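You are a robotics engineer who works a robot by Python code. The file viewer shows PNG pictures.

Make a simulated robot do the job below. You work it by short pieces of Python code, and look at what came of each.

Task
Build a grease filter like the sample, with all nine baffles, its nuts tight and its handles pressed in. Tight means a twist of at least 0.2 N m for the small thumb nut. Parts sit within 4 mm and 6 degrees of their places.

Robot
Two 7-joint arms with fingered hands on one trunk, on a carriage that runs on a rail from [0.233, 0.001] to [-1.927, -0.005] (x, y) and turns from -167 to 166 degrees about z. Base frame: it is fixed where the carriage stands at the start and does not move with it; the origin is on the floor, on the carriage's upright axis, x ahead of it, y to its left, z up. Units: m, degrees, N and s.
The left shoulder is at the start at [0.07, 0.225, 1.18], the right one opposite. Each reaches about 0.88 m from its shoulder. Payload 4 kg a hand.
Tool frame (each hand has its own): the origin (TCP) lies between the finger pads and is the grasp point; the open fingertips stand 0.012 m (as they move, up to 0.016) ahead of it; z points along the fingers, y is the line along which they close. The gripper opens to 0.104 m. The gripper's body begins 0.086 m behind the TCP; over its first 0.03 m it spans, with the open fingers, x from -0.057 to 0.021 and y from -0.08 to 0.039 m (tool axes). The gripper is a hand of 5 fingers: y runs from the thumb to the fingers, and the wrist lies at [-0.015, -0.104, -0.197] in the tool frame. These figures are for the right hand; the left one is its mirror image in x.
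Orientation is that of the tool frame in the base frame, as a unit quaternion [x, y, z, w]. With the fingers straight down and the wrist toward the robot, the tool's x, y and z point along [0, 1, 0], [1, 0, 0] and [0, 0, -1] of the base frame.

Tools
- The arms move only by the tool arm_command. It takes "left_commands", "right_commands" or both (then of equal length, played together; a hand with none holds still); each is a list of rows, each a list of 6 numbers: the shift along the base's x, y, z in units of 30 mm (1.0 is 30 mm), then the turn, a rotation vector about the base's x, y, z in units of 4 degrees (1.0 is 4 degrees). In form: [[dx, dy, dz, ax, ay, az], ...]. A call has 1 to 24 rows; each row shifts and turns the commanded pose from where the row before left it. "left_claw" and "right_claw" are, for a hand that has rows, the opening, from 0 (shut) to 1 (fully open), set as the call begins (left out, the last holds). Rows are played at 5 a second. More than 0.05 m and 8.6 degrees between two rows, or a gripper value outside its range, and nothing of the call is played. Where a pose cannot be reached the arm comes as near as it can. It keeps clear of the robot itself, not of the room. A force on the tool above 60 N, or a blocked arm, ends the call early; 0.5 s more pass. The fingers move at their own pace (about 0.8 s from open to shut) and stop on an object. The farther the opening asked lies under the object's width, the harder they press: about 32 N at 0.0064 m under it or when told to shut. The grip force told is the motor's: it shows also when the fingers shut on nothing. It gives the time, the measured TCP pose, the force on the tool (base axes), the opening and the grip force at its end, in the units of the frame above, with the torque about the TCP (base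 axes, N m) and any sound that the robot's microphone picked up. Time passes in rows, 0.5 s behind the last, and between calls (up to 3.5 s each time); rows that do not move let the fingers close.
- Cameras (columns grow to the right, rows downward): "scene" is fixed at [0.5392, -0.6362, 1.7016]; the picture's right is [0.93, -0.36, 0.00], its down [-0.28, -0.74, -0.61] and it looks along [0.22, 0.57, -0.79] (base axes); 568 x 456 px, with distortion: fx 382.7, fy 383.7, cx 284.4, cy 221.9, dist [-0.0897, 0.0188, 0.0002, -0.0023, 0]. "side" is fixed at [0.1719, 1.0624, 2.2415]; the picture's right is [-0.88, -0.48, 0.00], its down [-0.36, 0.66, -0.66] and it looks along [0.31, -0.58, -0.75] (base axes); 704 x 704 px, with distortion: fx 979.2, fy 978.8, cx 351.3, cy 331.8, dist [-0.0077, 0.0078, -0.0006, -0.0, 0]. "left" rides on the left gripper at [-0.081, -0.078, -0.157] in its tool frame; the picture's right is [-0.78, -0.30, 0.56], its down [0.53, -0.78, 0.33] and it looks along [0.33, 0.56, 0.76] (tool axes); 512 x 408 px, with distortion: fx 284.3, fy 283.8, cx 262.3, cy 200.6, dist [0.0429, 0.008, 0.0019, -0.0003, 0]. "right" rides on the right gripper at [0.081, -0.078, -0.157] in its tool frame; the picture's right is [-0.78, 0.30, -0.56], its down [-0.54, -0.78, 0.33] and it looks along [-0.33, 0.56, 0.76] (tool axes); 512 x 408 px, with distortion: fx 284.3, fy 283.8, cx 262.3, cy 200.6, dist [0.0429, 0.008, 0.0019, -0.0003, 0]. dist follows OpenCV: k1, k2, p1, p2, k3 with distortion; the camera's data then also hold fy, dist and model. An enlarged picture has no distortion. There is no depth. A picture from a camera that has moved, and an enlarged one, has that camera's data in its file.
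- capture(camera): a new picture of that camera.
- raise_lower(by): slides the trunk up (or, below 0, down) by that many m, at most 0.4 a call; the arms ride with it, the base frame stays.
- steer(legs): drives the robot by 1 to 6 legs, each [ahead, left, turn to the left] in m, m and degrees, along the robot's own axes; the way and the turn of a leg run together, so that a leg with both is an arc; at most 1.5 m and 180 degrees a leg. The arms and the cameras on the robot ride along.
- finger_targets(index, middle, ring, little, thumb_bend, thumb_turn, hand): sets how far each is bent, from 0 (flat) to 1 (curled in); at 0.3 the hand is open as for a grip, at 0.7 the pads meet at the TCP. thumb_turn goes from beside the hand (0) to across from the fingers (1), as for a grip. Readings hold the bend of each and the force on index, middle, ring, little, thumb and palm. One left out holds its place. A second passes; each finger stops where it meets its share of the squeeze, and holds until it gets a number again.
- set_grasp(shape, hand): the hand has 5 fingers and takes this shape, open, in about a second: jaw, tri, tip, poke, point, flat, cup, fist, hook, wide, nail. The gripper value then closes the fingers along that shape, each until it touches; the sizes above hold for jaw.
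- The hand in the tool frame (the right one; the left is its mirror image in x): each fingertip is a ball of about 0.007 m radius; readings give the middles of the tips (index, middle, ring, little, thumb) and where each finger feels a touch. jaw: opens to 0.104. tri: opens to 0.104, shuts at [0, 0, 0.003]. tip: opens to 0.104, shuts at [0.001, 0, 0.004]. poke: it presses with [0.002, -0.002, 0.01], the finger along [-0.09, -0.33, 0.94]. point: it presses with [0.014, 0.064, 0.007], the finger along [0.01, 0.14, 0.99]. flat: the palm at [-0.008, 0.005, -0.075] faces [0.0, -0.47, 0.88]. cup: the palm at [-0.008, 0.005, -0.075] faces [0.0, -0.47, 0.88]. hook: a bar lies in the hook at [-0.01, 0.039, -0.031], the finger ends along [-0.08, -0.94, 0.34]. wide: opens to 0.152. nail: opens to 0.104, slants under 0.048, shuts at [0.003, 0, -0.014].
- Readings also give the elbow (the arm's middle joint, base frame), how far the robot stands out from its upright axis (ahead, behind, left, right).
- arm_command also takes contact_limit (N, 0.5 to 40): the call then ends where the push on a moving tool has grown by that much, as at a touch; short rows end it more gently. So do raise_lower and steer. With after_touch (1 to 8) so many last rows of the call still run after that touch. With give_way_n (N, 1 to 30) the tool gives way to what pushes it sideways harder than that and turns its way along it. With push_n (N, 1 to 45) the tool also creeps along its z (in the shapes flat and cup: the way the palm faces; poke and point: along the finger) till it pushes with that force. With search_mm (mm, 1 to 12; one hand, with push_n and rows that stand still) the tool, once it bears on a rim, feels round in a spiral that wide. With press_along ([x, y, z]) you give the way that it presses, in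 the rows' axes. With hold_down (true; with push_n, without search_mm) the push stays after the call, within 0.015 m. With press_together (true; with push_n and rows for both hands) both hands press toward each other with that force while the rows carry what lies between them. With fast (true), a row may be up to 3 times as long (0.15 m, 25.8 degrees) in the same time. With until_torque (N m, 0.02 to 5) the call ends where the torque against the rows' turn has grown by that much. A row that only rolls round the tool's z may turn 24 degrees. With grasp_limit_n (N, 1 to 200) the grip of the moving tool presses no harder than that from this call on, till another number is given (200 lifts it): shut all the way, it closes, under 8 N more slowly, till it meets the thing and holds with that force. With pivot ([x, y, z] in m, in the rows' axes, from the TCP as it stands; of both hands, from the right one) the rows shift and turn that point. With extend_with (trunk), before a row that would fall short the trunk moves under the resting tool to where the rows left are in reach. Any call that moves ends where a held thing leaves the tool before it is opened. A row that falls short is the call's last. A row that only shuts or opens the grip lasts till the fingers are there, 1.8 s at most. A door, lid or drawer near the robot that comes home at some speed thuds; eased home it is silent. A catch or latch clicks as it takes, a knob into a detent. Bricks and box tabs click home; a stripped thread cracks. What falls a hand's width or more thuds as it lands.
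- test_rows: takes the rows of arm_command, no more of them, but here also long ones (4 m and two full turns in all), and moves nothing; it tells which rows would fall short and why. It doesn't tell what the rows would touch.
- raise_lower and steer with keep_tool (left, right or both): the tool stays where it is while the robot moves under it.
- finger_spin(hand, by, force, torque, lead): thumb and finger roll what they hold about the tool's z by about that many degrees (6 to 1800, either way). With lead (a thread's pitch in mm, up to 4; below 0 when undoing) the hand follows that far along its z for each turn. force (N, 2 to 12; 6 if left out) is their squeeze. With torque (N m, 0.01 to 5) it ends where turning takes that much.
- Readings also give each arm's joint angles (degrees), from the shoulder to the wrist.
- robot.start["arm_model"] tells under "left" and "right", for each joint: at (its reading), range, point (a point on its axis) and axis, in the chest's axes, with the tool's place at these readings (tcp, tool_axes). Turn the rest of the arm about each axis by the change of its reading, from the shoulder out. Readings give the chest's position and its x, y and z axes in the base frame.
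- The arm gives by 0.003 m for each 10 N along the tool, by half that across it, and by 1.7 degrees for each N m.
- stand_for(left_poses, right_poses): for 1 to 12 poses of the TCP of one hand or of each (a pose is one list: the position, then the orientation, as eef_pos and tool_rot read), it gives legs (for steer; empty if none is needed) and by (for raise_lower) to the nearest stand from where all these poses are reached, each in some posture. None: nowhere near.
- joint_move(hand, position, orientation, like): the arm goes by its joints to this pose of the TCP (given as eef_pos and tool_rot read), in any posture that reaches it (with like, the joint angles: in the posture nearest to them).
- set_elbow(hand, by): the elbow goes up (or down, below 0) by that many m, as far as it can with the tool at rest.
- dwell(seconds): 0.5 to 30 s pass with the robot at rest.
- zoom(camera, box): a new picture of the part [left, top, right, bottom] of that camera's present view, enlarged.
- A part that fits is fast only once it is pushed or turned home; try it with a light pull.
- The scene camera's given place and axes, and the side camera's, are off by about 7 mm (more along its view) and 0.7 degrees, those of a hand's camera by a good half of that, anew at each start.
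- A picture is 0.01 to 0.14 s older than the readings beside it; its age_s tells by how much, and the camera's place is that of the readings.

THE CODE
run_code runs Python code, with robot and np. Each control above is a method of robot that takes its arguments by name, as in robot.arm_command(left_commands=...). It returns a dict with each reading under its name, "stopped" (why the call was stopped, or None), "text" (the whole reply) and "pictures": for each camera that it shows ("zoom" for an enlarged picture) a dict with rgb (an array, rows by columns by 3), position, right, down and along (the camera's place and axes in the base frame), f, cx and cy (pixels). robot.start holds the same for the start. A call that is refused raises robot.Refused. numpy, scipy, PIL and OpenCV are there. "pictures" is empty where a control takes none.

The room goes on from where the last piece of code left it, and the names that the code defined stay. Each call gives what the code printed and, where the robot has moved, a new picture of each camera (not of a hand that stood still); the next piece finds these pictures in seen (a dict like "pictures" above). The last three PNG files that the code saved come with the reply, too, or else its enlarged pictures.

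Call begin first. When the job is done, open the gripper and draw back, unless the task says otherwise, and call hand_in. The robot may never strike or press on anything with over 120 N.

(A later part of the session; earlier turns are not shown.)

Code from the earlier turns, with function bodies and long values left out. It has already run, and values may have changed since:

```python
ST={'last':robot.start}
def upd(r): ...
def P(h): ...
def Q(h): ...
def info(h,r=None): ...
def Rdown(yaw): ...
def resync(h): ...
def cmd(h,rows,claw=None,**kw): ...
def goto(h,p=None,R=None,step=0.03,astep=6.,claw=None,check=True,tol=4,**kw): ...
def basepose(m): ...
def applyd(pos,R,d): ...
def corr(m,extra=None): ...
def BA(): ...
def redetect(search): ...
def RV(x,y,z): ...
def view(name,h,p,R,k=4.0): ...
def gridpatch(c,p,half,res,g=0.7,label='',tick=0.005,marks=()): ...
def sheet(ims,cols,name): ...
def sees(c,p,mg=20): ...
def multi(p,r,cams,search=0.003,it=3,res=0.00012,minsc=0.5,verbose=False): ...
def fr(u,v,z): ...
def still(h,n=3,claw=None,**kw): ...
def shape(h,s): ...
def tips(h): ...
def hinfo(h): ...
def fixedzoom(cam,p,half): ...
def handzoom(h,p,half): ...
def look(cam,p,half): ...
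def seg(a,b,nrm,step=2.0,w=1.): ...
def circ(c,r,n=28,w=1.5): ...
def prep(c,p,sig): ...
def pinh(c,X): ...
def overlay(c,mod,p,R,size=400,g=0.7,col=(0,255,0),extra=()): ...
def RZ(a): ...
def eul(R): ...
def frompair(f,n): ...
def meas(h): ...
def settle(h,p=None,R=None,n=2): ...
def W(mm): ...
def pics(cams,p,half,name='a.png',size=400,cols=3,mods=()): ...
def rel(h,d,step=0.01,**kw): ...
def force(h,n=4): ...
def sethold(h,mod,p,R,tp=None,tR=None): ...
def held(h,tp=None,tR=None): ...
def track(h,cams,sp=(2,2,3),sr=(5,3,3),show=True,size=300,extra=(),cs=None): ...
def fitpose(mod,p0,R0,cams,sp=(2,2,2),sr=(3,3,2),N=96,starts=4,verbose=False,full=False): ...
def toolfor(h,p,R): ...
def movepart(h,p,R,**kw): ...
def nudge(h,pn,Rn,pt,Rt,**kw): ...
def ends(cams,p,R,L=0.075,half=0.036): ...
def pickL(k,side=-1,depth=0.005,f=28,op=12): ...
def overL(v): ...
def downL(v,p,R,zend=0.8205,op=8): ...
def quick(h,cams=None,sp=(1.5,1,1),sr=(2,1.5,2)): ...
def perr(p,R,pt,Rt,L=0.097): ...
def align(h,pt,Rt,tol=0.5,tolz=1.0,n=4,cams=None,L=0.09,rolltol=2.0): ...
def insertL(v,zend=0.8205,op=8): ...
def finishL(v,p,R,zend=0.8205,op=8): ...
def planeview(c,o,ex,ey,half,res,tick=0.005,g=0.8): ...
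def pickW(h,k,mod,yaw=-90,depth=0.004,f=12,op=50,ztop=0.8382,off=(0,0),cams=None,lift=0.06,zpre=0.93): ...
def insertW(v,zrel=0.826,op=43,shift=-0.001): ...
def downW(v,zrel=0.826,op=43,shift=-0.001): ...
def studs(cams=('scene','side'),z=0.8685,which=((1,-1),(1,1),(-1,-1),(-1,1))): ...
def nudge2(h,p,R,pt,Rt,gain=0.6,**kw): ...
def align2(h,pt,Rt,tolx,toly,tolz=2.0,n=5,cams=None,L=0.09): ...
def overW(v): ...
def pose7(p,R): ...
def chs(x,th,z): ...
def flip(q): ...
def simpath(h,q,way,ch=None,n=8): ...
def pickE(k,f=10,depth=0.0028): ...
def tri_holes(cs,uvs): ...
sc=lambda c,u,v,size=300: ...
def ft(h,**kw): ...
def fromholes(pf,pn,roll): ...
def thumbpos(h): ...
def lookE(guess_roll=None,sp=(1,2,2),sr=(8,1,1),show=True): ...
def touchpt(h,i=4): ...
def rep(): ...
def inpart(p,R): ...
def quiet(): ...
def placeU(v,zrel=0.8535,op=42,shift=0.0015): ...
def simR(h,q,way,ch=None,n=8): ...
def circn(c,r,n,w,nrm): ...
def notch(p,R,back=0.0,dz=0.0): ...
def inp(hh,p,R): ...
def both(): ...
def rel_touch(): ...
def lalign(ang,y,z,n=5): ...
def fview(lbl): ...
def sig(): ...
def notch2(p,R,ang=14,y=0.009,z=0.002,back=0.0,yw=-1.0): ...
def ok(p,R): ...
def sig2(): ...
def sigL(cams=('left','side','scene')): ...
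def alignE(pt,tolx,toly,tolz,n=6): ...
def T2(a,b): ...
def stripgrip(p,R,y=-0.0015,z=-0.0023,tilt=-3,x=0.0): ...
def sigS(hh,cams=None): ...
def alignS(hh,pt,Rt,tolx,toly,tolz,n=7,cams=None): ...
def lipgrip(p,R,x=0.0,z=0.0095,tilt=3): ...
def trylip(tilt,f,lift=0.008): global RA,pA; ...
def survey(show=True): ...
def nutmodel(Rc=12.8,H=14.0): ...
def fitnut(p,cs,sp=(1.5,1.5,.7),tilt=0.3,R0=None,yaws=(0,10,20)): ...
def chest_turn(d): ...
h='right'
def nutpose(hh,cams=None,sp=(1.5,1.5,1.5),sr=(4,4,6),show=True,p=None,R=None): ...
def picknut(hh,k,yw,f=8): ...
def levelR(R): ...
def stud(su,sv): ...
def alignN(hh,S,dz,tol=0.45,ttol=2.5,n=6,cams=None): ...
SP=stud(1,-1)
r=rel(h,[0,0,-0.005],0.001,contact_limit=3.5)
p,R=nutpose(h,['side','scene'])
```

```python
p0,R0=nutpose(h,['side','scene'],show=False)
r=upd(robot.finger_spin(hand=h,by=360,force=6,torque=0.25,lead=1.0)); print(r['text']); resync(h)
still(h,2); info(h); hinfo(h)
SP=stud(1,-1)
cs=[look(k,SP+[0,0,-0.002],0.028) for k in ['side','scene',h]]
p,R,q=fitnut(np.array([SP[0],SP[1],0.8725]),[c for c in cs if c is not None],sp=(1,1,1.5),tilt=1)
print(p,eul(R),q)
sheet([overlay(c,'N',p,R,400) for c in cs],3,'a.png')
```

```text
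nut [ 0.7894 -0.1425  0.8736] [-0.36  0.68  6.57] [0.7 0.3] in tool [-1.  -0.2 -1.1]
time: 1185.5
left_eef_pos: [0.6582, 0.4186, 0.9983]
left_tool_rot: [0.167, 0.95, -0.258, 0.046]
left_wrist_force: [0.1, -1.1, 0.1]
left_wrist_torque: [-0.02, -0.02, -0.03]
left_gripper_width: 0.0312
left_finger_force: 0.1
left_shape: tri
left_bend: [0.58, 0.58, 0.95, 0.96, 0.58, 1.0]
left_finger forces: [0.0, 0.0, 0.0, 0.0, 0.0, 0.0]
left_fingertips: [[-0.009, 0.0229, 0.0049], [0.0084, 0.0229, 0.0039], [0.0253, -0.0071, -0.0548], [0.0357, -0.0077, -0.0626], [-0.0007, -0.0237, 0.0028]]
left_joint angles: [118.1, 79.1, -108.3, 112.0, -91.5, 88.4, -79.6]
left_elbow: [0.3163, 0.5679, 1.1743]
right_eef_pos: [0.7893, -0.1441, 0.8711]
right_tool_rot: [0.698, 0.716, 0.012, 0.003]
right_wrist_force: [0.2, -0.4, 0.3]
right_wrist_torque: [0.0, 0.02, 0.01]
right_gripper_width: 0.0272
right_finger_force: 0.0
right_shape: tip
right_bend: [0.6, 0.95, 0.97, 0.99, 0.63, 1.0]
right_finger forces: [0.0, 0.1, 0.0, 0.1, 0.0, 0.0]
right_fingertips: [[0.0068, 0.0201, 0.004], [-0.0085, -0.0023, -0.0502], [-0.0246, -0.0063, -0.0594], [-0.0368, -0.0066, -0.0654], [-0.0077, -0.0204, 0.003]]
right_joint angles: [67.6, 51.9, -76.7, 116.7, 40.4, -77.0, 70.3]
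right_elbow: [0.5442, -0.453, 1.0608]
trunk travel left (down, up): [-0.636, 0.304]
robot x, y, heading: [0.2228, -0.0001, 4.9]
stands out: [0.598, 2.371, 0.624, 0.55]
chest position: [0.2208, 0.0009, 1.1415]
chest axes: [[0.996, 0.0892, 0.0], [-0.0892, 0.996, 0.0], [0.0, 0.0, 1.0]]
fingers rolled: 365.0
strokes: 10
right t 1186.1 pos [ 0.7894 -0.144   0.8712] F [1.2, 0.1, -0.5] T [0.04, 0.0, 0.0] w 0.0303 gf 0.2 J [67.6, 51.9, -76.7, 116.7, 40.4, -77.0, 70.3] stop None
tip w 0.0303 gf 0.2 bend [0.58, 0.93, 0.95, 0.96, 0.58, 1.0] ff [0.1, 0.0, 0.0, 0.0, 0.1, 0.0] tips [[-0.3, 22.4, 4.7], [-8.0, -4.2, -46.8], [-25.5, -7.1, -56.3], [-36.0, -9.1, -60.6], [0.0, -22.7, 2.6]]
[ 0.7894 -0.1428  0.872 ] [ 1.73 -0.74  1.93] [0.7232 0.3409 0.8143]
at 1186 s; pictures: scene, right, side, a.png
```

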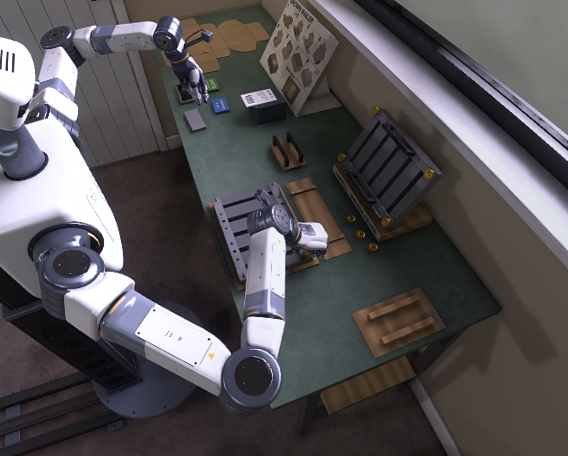

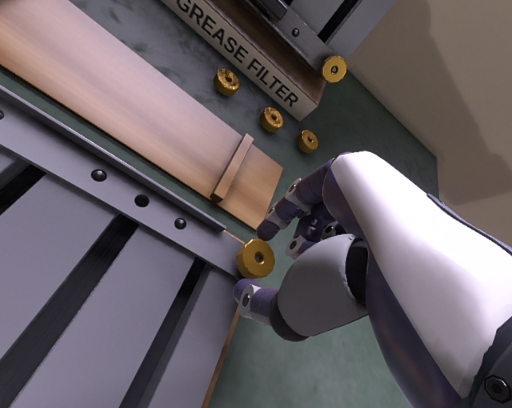

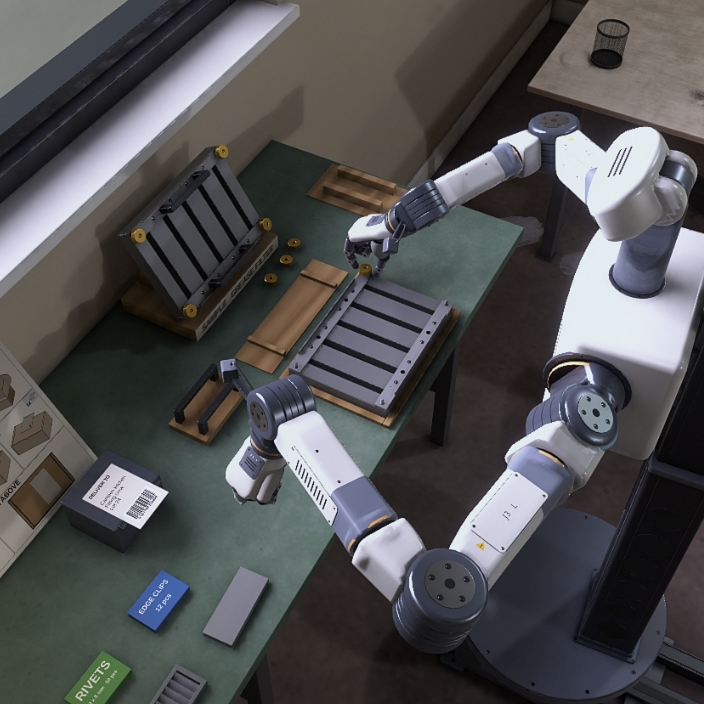

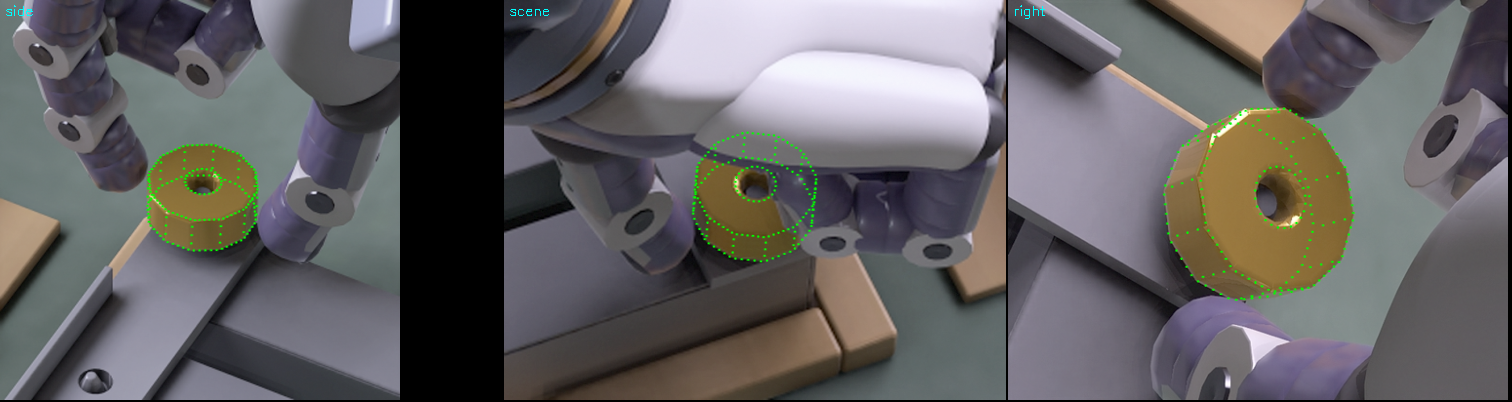

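```python
def brief(r):
    t=r['text'].split('\n'); i=[k for k,l in enumerate(t) if l.startswith('chest axes')][0]
    print(' | '.join([l for l in t[:i] if not (l.startswith('left_') or l.startswith('right_') or l.startswith('trunk') or l.startswith('robot x') or l.startswith('stands') or l.startswith('chest'))]+t[i+1:]))
def seenut(SP,z,hh=None,fn='a.png'):
    cs=[c for c in (look(k,SP+[0,0,-0.002],0.028) for k in ['side','scene']+([hh] if hh else [])) if c is not None]
    p,R,q=fitnut(np.array([SP[0],SP[1],z]),cs,sp=(1,1,1.5),tilt=0.5)
    print('  nut',p,eul(R),q.round(2))
    sheet([overlay(c,'N',p,R,400) for c in cs],3,fn); return p,R
r=upd(robot.finger_spin(hand=h,by=900,force=6,torque=0.3,lead=1.3)); brief(r); resync(h)
still(h,2); info(h); hinfo(h)
p,R=seenut(SP,0.870,h)
```

```text
time: 1239.5 | fingers rolled: 900.0 | strokes: 22
right t 1240.0 pos [ 0.7846 -0.1445  0.8697] F [0.0, -0.4, 0.1] T [0.02, -0.01, 0.01] w 0.0341 gf 0.0 J [84.6, 28.8, -94.9, 93.1, 67.5, -115.2, 152.4] stop None
tip w 0.0341 gf 0.0 bend [0.57, 0.93, 0.95, 0.96, 0.57, 1.0] ff [0.1, 0.0, 0.0, 0.1, 0.0, 0.0] tips [[0.7, 22.6, 5.0], [-8.0, -4.2, -46.8], [-24.9, -6.7, -55.3], [-36.0, -8.6, -62.3], [0.6, -24.2, 3.1]]
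  nut [ 0.7895 -0.1424  0.8695] [ 0.46 -0.32  4.44] [0.39 0.12 0.52]
at 1240 s; pictures: scene, right, side, a.png
```

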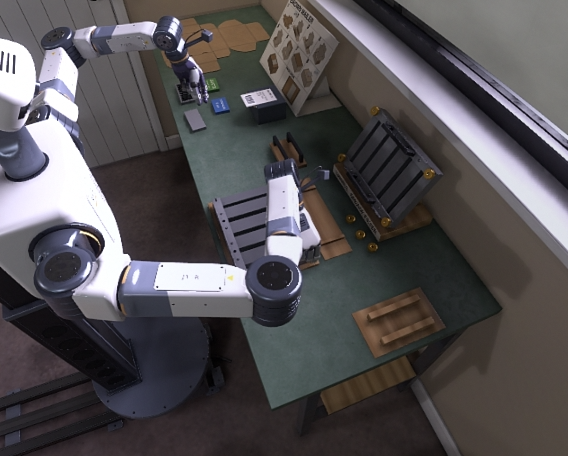

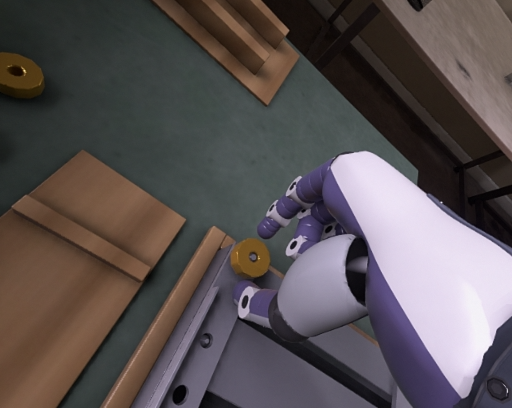

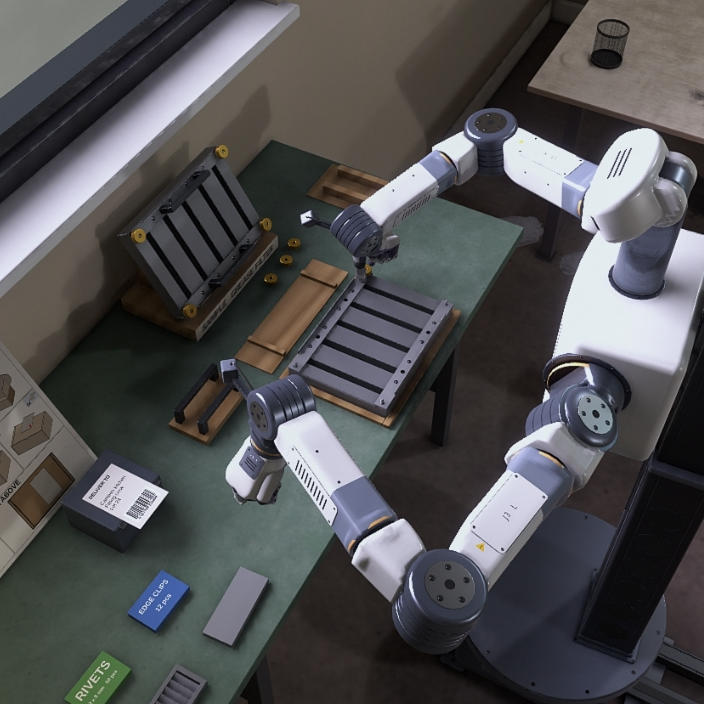

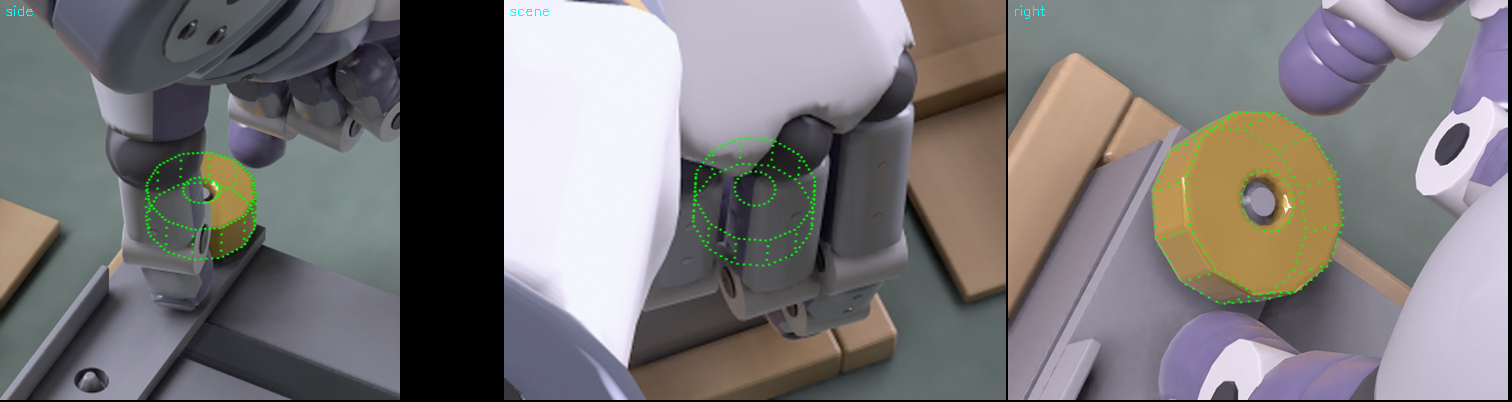

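```python
print(r['text'][-900:]); print({k:v for k,v in r.items() if not k.startswith('left') and k not in('text','pictures')})
tp,tR=meas(h); print(tp,eul(tR*Rdown(0).inv()))
```

```text
pos: [0.7846, -0.1445, 0.8697]
right_tool_rot: [0.999, 0.044, 0.012, -0.005]
right_wrist_force: [0.3, 0.0, 0.8]
right_mean force: [-1.23, 0.12, -0.28]
right_wrist_torque: [0.03, 0.02, -0.04]
right_gripper_width: 0.0341
right_finger_force: 0.0
right_shape: tip
right_bend: [0.57, 0.93, 0.95, 0.96, 0.57, 1.0]
right_finger forces: [0.0, 0.1, 0.1, 0.1, 0.0, 0.0]
right_fingertips: [[0.0007, 0.0226, 0.005], [-0.008, -0.0042, -0.0468], [-0.0249, -0.0067, -0.0553], [-0.036, -0.0086, -0.0623], [0.0006, -0.0242, 0.0031]]
right_joint angles: [84.6, 28.8, -94.9, 93.1, 67.5, -115.2, 152.4]
right_elbow: [0.6287, -0.3373, 1.107]
trunk travel left (down, up): [-0.636, 0.304]
robot x, y, heading: [0.2228, -0.0001, 4.9]
stands out: [0.58, 2.371, 0.624, 0.438]
chest position: [0.2212, 0.0016, 1.1385]
chest axes: [[0.996, 0.0892, 0.0], [-0.0892, 0.996, 0.0], [0.0, 0.0, 1.0]]
fingers rolled: 900.0
strokes: 22
{'stopped': None, 'time': 1239.5, 'right_eef_pos': [0.7846, -0.1445, 0.8697], 'right_tool_rot': [0.999, 0.044, 0.012, -0.005], 'right_wrist_force': [0.3, 0.0, 0.8], 'right_mean force': [-1.23, 0.12, -0.28], 'right_wrist_torque': [0.03, 0.02, -0.04], 'right_gripper_width': 0.0341, 'right_finger_force': 0.0, 'right_shape': 'tip', 'right_bend': [0.57, 0.93, 0.95, 0.96, 0.57, 1.0], 'right_finger forces': [0.0, 0.1, 0.1, 0.1, 0.0, 0.0], 'right_fingertips': [[0.0007, 0.0226, 0.005], [-0.008, -0.0042, -0.0468], [-0.0249, -0.0067, -0.0553], [-0.036, -0.0086, -0.0623], [0.0006, -0.0242, 0.0031]], 'right_joint angles': [84.6, 28.8, -94.9, 93.1, 67.5, -115.2, 152.4], 'right_elbow': [0.6287, -0.3373, 1.107], 'trunk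 travel left (down, up)': [-0.636, 0.304], 'robot x, y, heading': [0.2228, -0.0001, 4.9], 'stands out': [0.58, 2.371, 0.624, 0.438], 'chest position': [0.2212, 0.0016, 1.1385], 'chest axes': [[0.996, 0.0892, 0.0], [-0.0892, 0.996, 0.0], [0.0, 0.0, 1.0]], 'fingers rolled': 900.0, 'strokes': 22}
[ 0.7853 -0.1444  0.8685] [  1.35   0.49 -84.95]
at 1240 s; pictures: none, as the robot has not moved
```

```python
resync(h)
rel(h,[0.002,0.001,0.0],0.004)
rel(h,[0,0,0.035],0.008)
goto(h,SP+[0,0,0.04],Rdown(10),step=0.01,astep=7); print(settle(h)); info(h)
p,R=seenut(SP,0.870,h)
```

```text
(array([ 0.572 , -0.1856, -0.4462]), array([ 0.138 , -0.1051, -0.1025]))
right t 1247.6 pos [ 0.7904 -0.144   0.9078] F [0.3, 0.1, 0.1] T [0.0, -0.01, 0.01] w 0.0341 gf 0.1 J [104.8, 52.1, -114.4, 116.7, 56.0, -58.5, 72.7] stop None
  nut [ 0.7899 -0.1426  0.8693] [0.09 0.37 4.2 ] [0.7  0.72 0.73]
at 1248 s; pictures: scene, right, side, a.png
```

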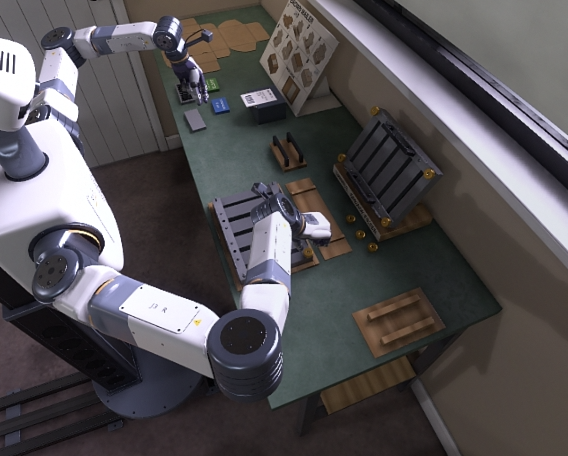

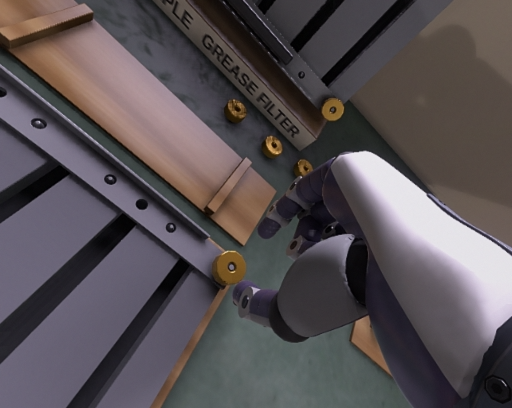

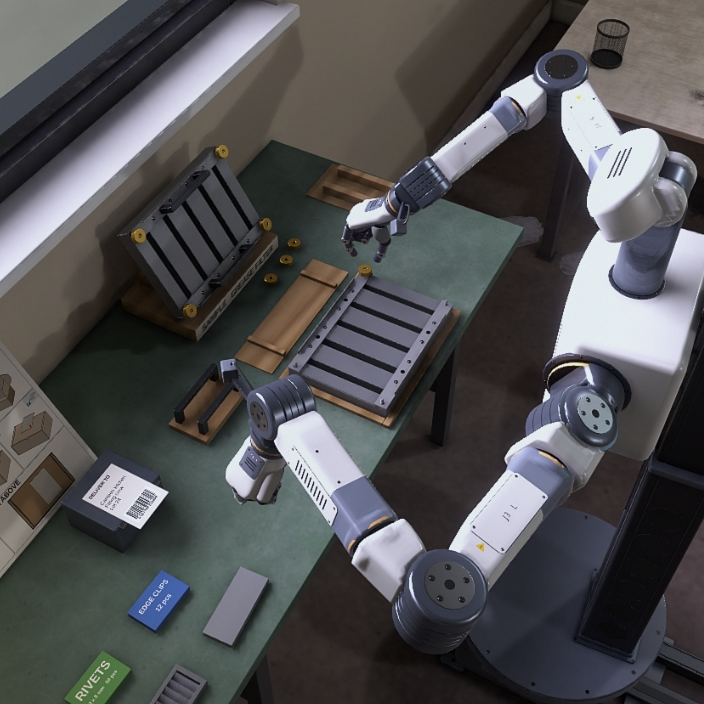

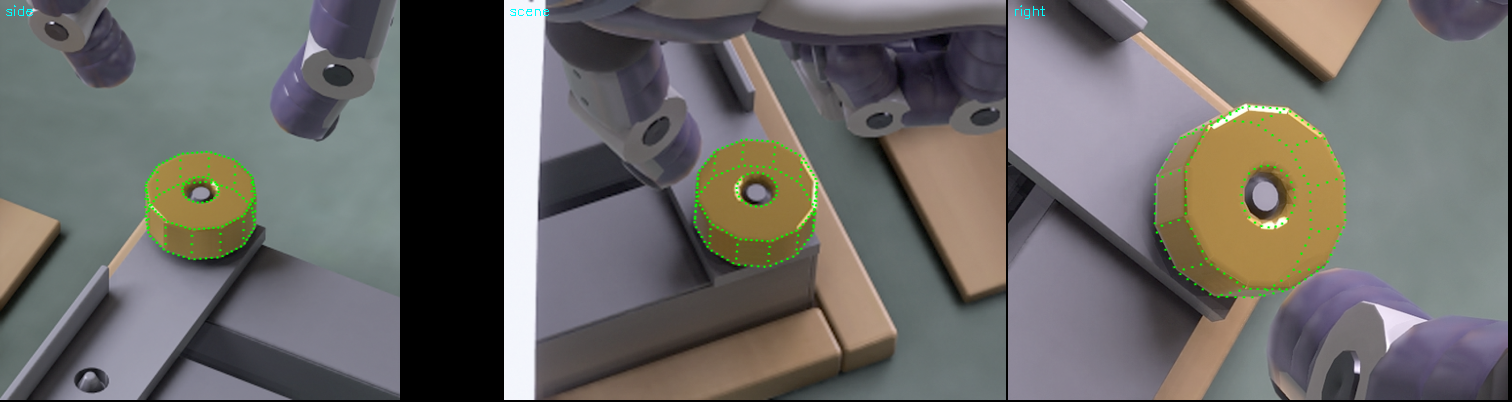

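```python
pn,Rn=p.copy(),R
yw=eul(Rn)[2]+30
Rg=Rdown(yw); g=pn+[0,0,-0.0045]-Rg.apply([0,0,0.0035])
goto(h,g+[0,0,0.02],Rg,step=0.01,astep=6); print(settle(h))
tp,tR=meas(h); r=rel(h,(g-tp)*[0.7,0.7,1],0.004,contact_limit=2); still(h,2); inp(h,pn,RZ(yw)); info(h)
def tq(hh,n=4):
    T=[];F=[]
    for i in range(n):
        r=still(hh,1); T.append(r[hh+'_wrist_torque']); F.append(r[hh+'_wrist_force'])
    return np.mean(T,0).round(3),np.mean(F,0).round(1)
print(tq(h))
still(h,7,0.0,grasp_limit_n=12); inp(h,pn,RZ(yw)); print(tq(h)); hinfo(h)
still(h,5,0.0,grasp_limit_n=25); inp(h,pn,RZ(yw)); print(tq(h)); hinfo(h)
p,R=seenut(SP,0.8695,h)
```

```text
(array([ 0.2496, -0.8011,  1.0583]), array([ 0.0401, -0.2119, -0.0298]))
right tips in part [[23.3, 1.2, -7.3], [-3.6, -7.5, 44.4], [-23.5, 1.1, -5.5]] touch [None, None, None] ff [0.0, 0.1, 0.0, 0.0, 0.1, 0.0]
right t 1253.6 pos [ 0.7907 -0.1425  0.867 ] F [0.2, -0.2, 0.2] T [-0.02, -0.01, -0.01] w 0.0341 gf 0.1 J [101.1, 54.7, -117.7, 111.1, 64.3, -38.8, 41.1] stop None
(array([ 0.008,  0.005, -0.008]), array([ 0. , -0.1,  0.1]))
right tips in part [[17.2, 0.2, -6.1], [-1.2, -7.3, 55.9], [-18.7, 0.7, -4.8]] touch [[12.9, -1.0, -6.9], None, [-13.5, 0.6, -5.0]] ff [8.4, 0.0, 0.0, 0.1, 7.9, 0.0]
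(array([ 0.02 , -0.01 ,  0.025]), array([-0.4,  0.1,  0.2]))
tip w 0.0212 gf 12.0 bend [0.63, 1.0, 1.0, 1.0, 0.61, 1.0] ff [10.2, 0.1, 0.0, 0.0, 10.6, 0.1] tips [[1.0, 16.4, 4.1], [-8.0, -1.8, -58.1], [-25.8, -4.0, -65.3], [-37.8, -5.0, -70.5], [0.0, -19.5, 2.5]]
right tips in part [[14.3, 3.5, -4.6], [-1.9, -6.3, 56.3], [-17.8, 1.8, -5.1]] touch [[12.4, 1.2, -5.8], None, [-12.2, 1.5, -5.3]] ff [24.3, 0.0, 0.0, 0.0, 24.5, 0.0]
(array([0.022, 0.01 , 0.12 ]), array([-1.8,  1.5,  0. ]))
tip w 0.0191 gf 25.1 bend [0.64, 1.0, 1.0, 1.0, 0.62, 1.0] ff [24.2, 0.0, 0.1, 0.0, 24.3, 0.0] tips [[1.9, 14.2, 2.8], [-8.0, -1.8, -58.1], [-25.8, -4.0, -65.3], [-37.8, -5.0, -70.5], [0.3, -17.9, 3.2]]
  nut [ 0.7894 -0.1423  0.8696] [ 0.46  1.52 -0.35] [0.59 0.23 0.64]
at 1262 s; pictures: scene, right, side, a.png
```

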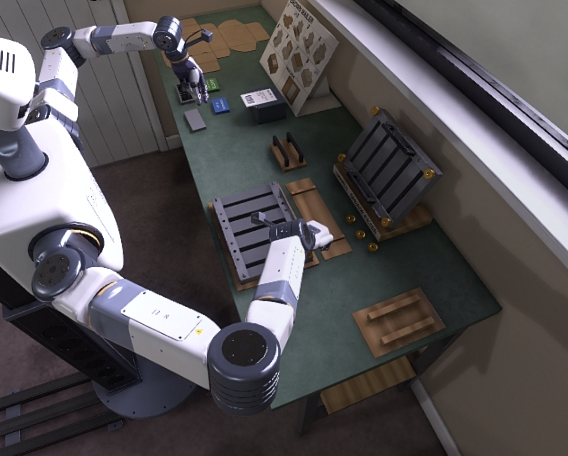

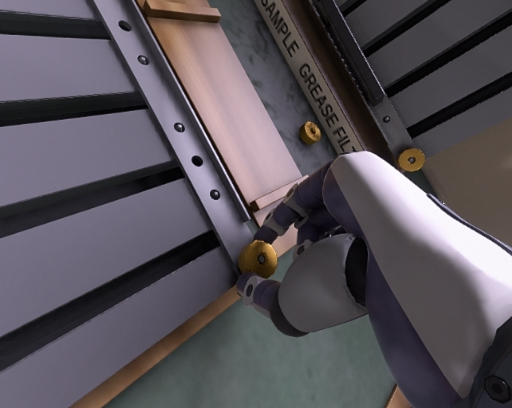

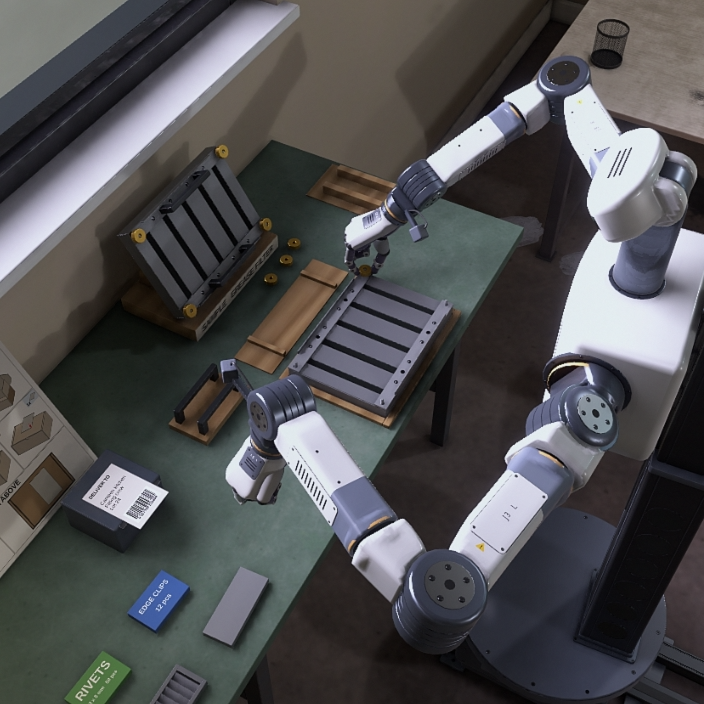

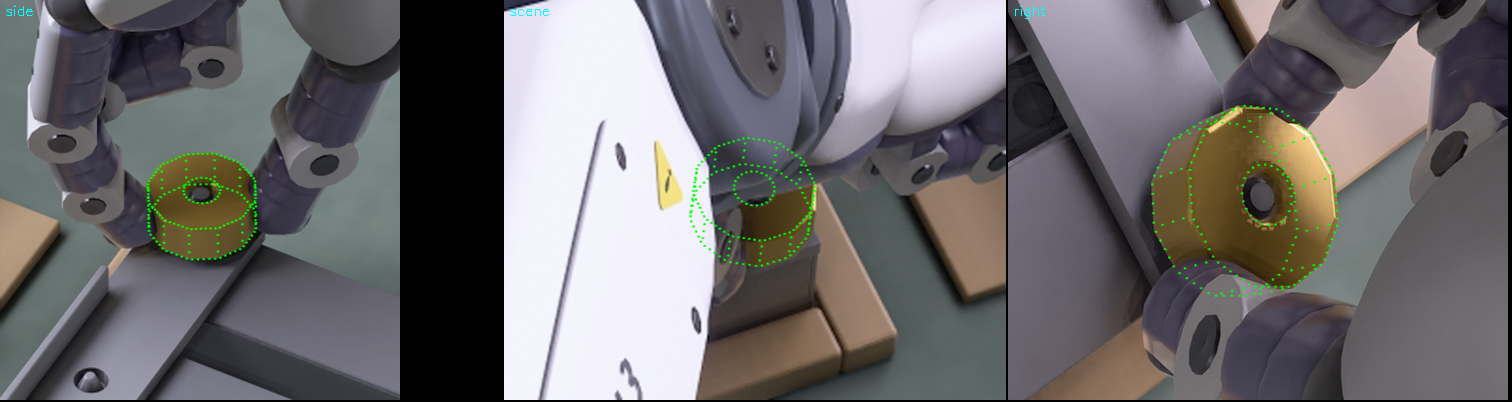

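```python
def twist(hh,goal=0.3,stepd=2.0,nmax=12):
    out=[]
    for i in range(nmax):
        r=cmd(hh,[[0,0,0,0,0,-stepd/4]])
        T,F=tq(hh,2); tp_=tips(hh)*1000
        print(i,'T',T,'F',F,'tipx',tp_[[0,4],0].round(1),'ff',ST['last'][hh+'_finger forces'][0],ST['last'][hh+'_finger forces'][4], [l for l in r['text'].split('\n') if 'sound' in l or 'hear' in l])
        out.append(T[2])
        if T[2]>=goal or np.linalg.norm(F)>8: break
    return out
o=twist(h,0.3,2.0,8)
print(tq(h,4)); inp(h,pn,RZ(yw))
p,R=seenut(SP,0.8695,h)
```

```text
0 T [ 0.01  -0.025  0.055] F [-1.5  4.1  0.4] tipx [1.9 5.6] ff 20.7 20.9 []
1 T [ 0.035 -0.04  -0.01 ] F [-3.6  6.4  0.2] tipx [1.1 4.4] ff 22.1 23.6 []
2 T [ 0.005 -0.01  -0.055] F [-4.1  7.  -0. ] tipx [1.1 1.6] ff 21.0 23.6 []
(array([ 0.032,  0.   , -0.053]), array([-4.4,  6.8, -0. ]))
right tips in part [[15.2, 4.4, -7.0], [-2.4, -3.4, 55.5], [-14.6, 7.9, -4.5]] touch [[11.5, 3.6, -5.4], None, [-11.0, 6.4, -5.0]] ff [21.1, 0.0, 0.0, 0.0, 23.6, 0.1]
  nut [ 0.7892 -0.1423  0.8694] [ 0.    1.04 -0.15] [0.49 0.38 0.53]
at 1268 s; pictures: scene, right, side, a.png
```

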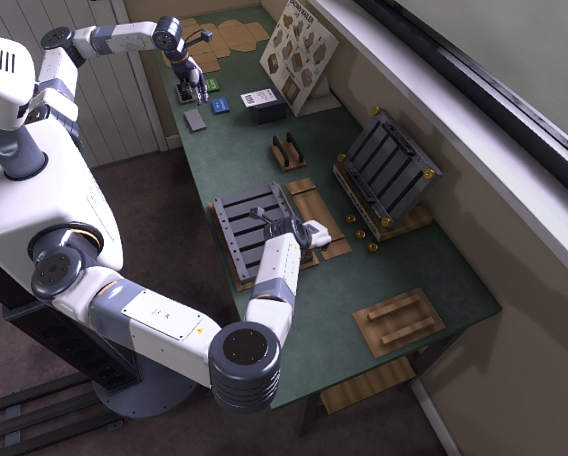

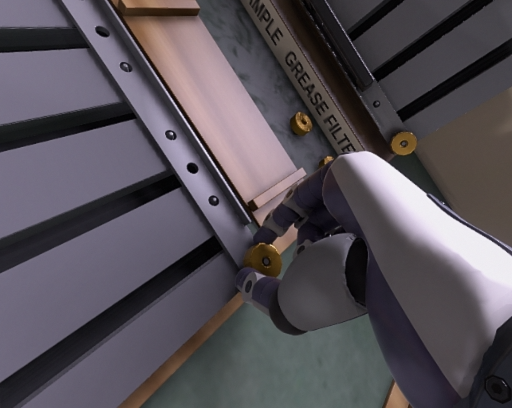

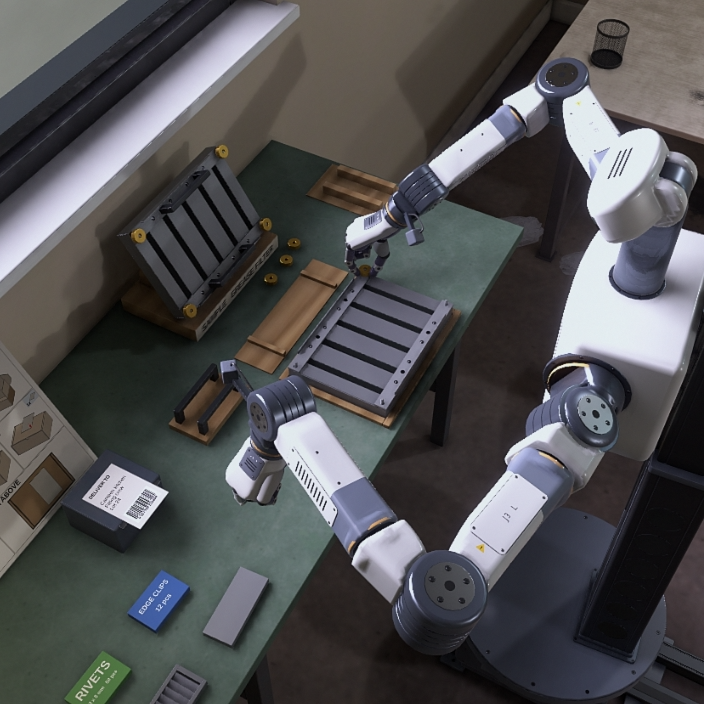

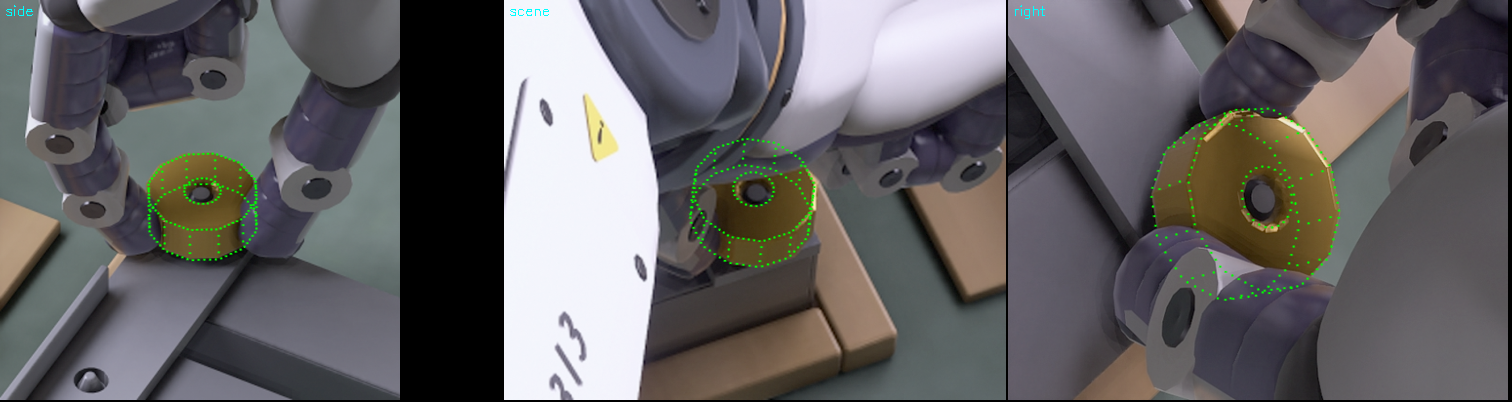

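```python
still(h,4,W(36)); resync(h); rel(h,[0,0,0.035],0.008); goto(h,SP+[0,0,0.04],Rdown(10),step=0.01,astep=7); still(h,2)
p,R=seenut(SP,0.8695,h)
```

```text
goto off by [ 2.8 -2.5  2.4] [-0.24 -0.1  -0.34]
  nut [ 0.7899 -0.1425  0.8692] [-0.1   0.72  2.17] [0.69 0.7  0.68]
at 1273 s; pictures: scene, right, side, a.png
```

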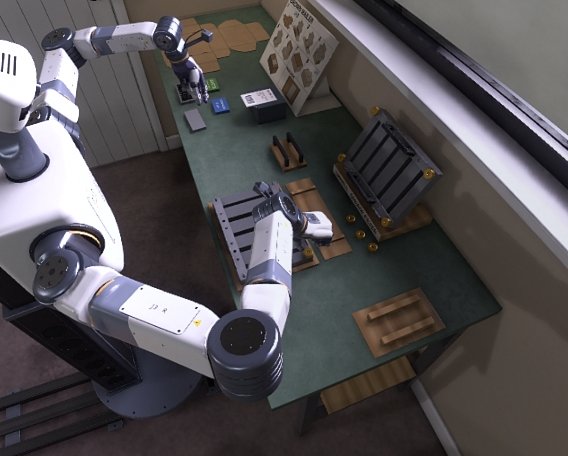

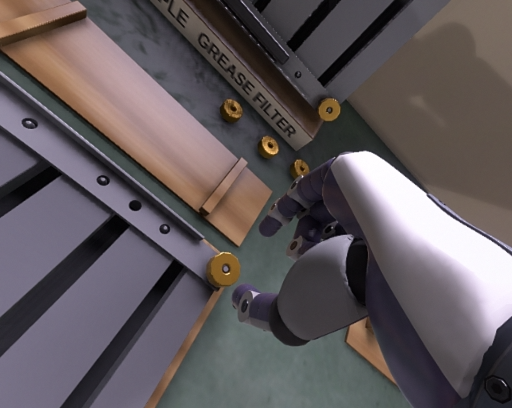

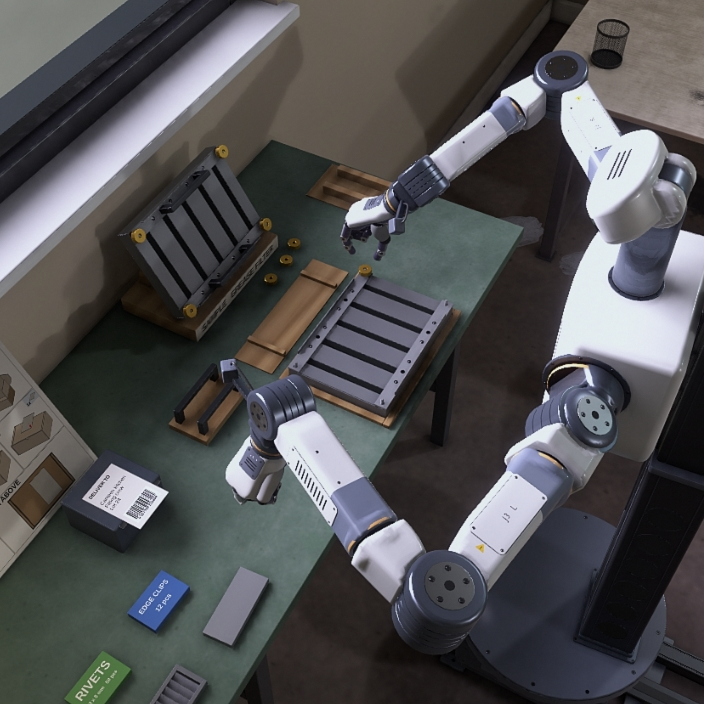

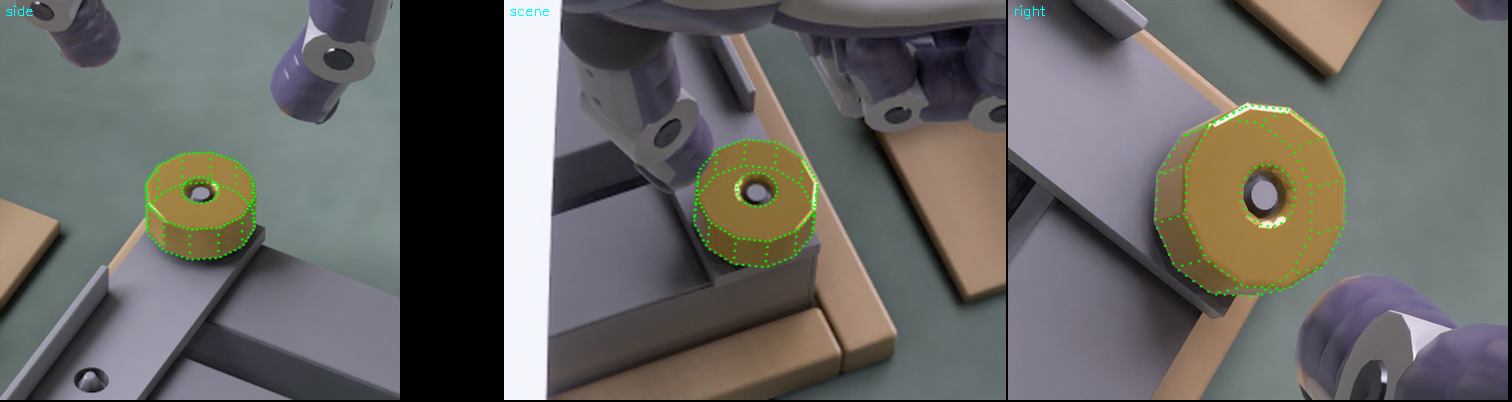

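```python
def onnut(hh,pn,yw,dz=-0.0045,w=33):
    Rg=Rdown(yw); g=pn+[0,0,dz]-Rg.apply([0,0,0.0035])
    goto(hh,g+[0,0,0.02],Rg,step=0.012,astep=6,claw=W(w)); e=settle(hh)
    tp,tR=meas(hh); r=rel(hh,(g-tp)*[0.7,0.7,1],0.004,contact_limit=2); still(hh,2); inp(hh,pn,RZ(yw))
pn=np.array([0.7897,-0.1426,0.8694])
still(h,1,W(33),grasp_limit_n=200)
onnut(h,pn,32)
r=upd(robot.finger_spin(hand=h,by=180,force=6,torque=0.3,lead=0.2)); brief(r); resync(h); info(h,r); print(eul(Q(h)*Rdown(0).inv()))
still(h,2); hinfo(h)
p,R=seenut(SP,0.8695,h)
```

```text
goto off by [ 2.9 -1.8  2.6] [-0.83 -0.32 -0.31]
right tips in part [[23.9, -0.4, -5.6], [-3.0, -8.9, 46.3], [-23.1, 0.7, -4.4]] touch [None, None, None] ff [0.0, 0.1, 0.0, 0.1, 0.0, 0.0]
time: 1298.0 | fingers rolled: 179.0 | strokes: 8
right t 1298.0 pos [ 0.7897 -0.143   0.868 ] F [0.1, 1.1, -0.4] T [-0.02, -0.03, 0.02] w 0.0292 gf 0.0 J [101.3, 54.7, -117.0, 111.6, 63.7, -40.8, 43.8] stop None
[-0.06  0.1  32.  ]
tip w 0.0312 gf 0.1 bend [0.58, 0.93, 0.95, 0.96, 0.58, 1.0] ff [0.0, 0.0, 0.1, 0.0, 0.0, 0.1] tips [[0.0, 22.7, 4.8], [-8.7, -4.4, -46.9], [-24.7, -6.2, -55.4], [-35.2, -7.9, -62.0], [-0.4, -22.5, 2.8]]
  nut [ 0.7891 -0.1423  0.8696] [ 0.89 -1.22 16.95] [0.76 0.33 0.75]
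at 1299 s; pictures: scene, right, side, a.png
```

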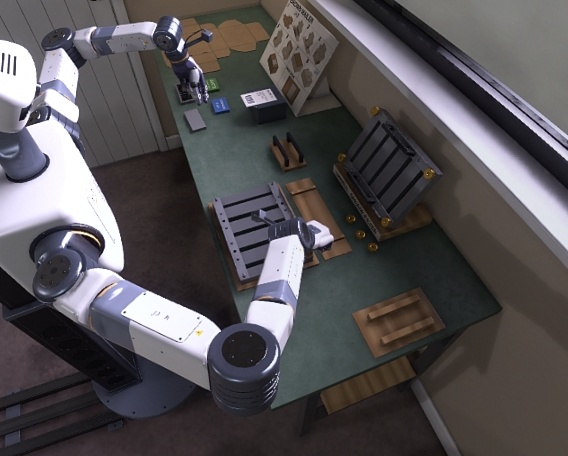

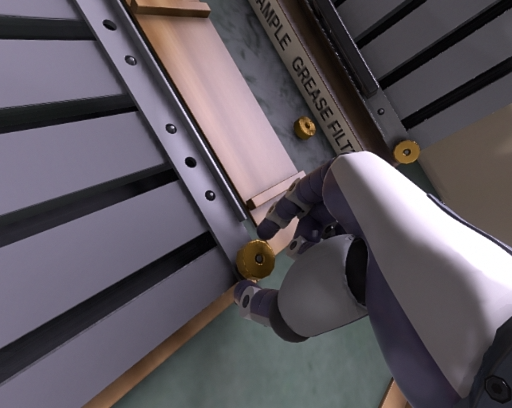

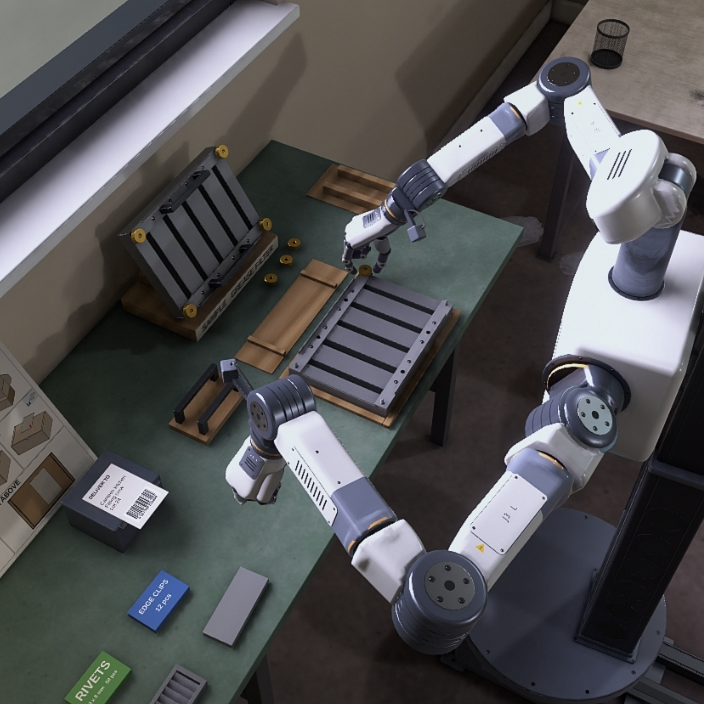

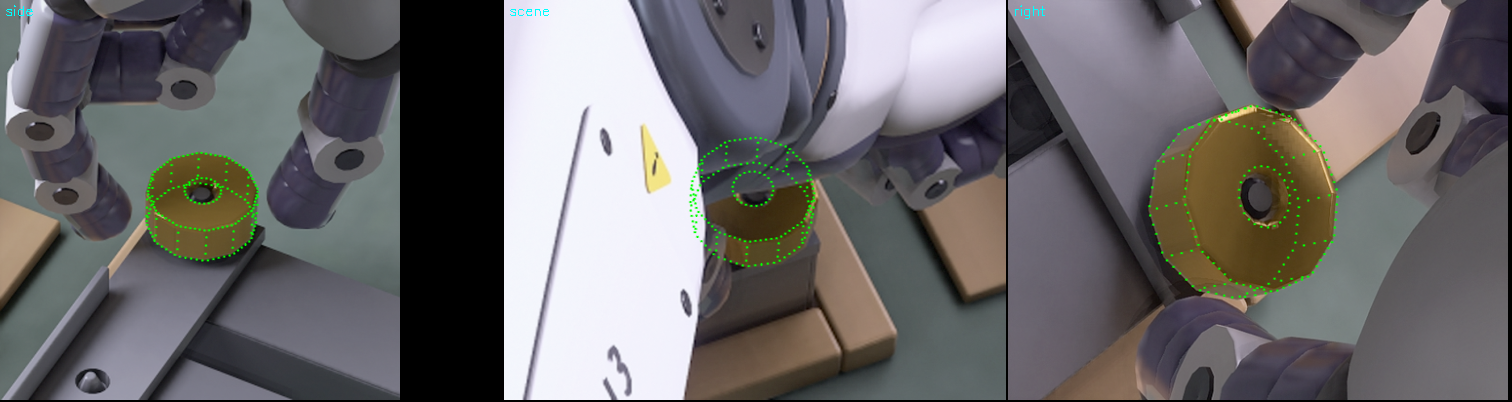

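```python
r=upd(robot.finger_spin(hand=h,by=720,force=6,torque=0.3,lead=0.1)); brief(r); resync(h); info(h,r); print(eul(Q(h)*Rdown(0).inv()))
still(h,2); hinfo(h)
p,R=seenut(SP,0.8695,h)
```

```text
time: 1344.2 | fingers rolled: 186.0 | strokes: 4 | stopped: the grip shut on nothing
right t 1344.2 pos [ 0.7824 -0.1481  0.8695] F [-0.3, -1.5, 0.4] T [0.04, 0.01, 0.01] w 0.0591 gf 9.0 J [82.4, 53.1, -91.9, 90.2, 118.1, -59.5, -61.9] stop the grip shut on nothing
[-1.06 -1.   92.87]
tip w 0.0103 gf 27.2 bend [0.57, 0.95, 0.97, 0.97, 0.72, 1.0] ff [0.0, 0.0, 0.1, 0.0, 0.2, 0.1] tips [[0.3, 21.8, 4.3], [-8.9, -3.9, -50.9], [-24.3, -7.5, -57.9], [-35.7, -9.2, -63.0], [3.9, 14.3, -5.3]]
  nut [ 0.7884 -0.1433  0.8731] [-0.34  0.09 13.32] [0.28 0.27 0.39]
at 1346 s; pictures: scene, right, side, a.png
```

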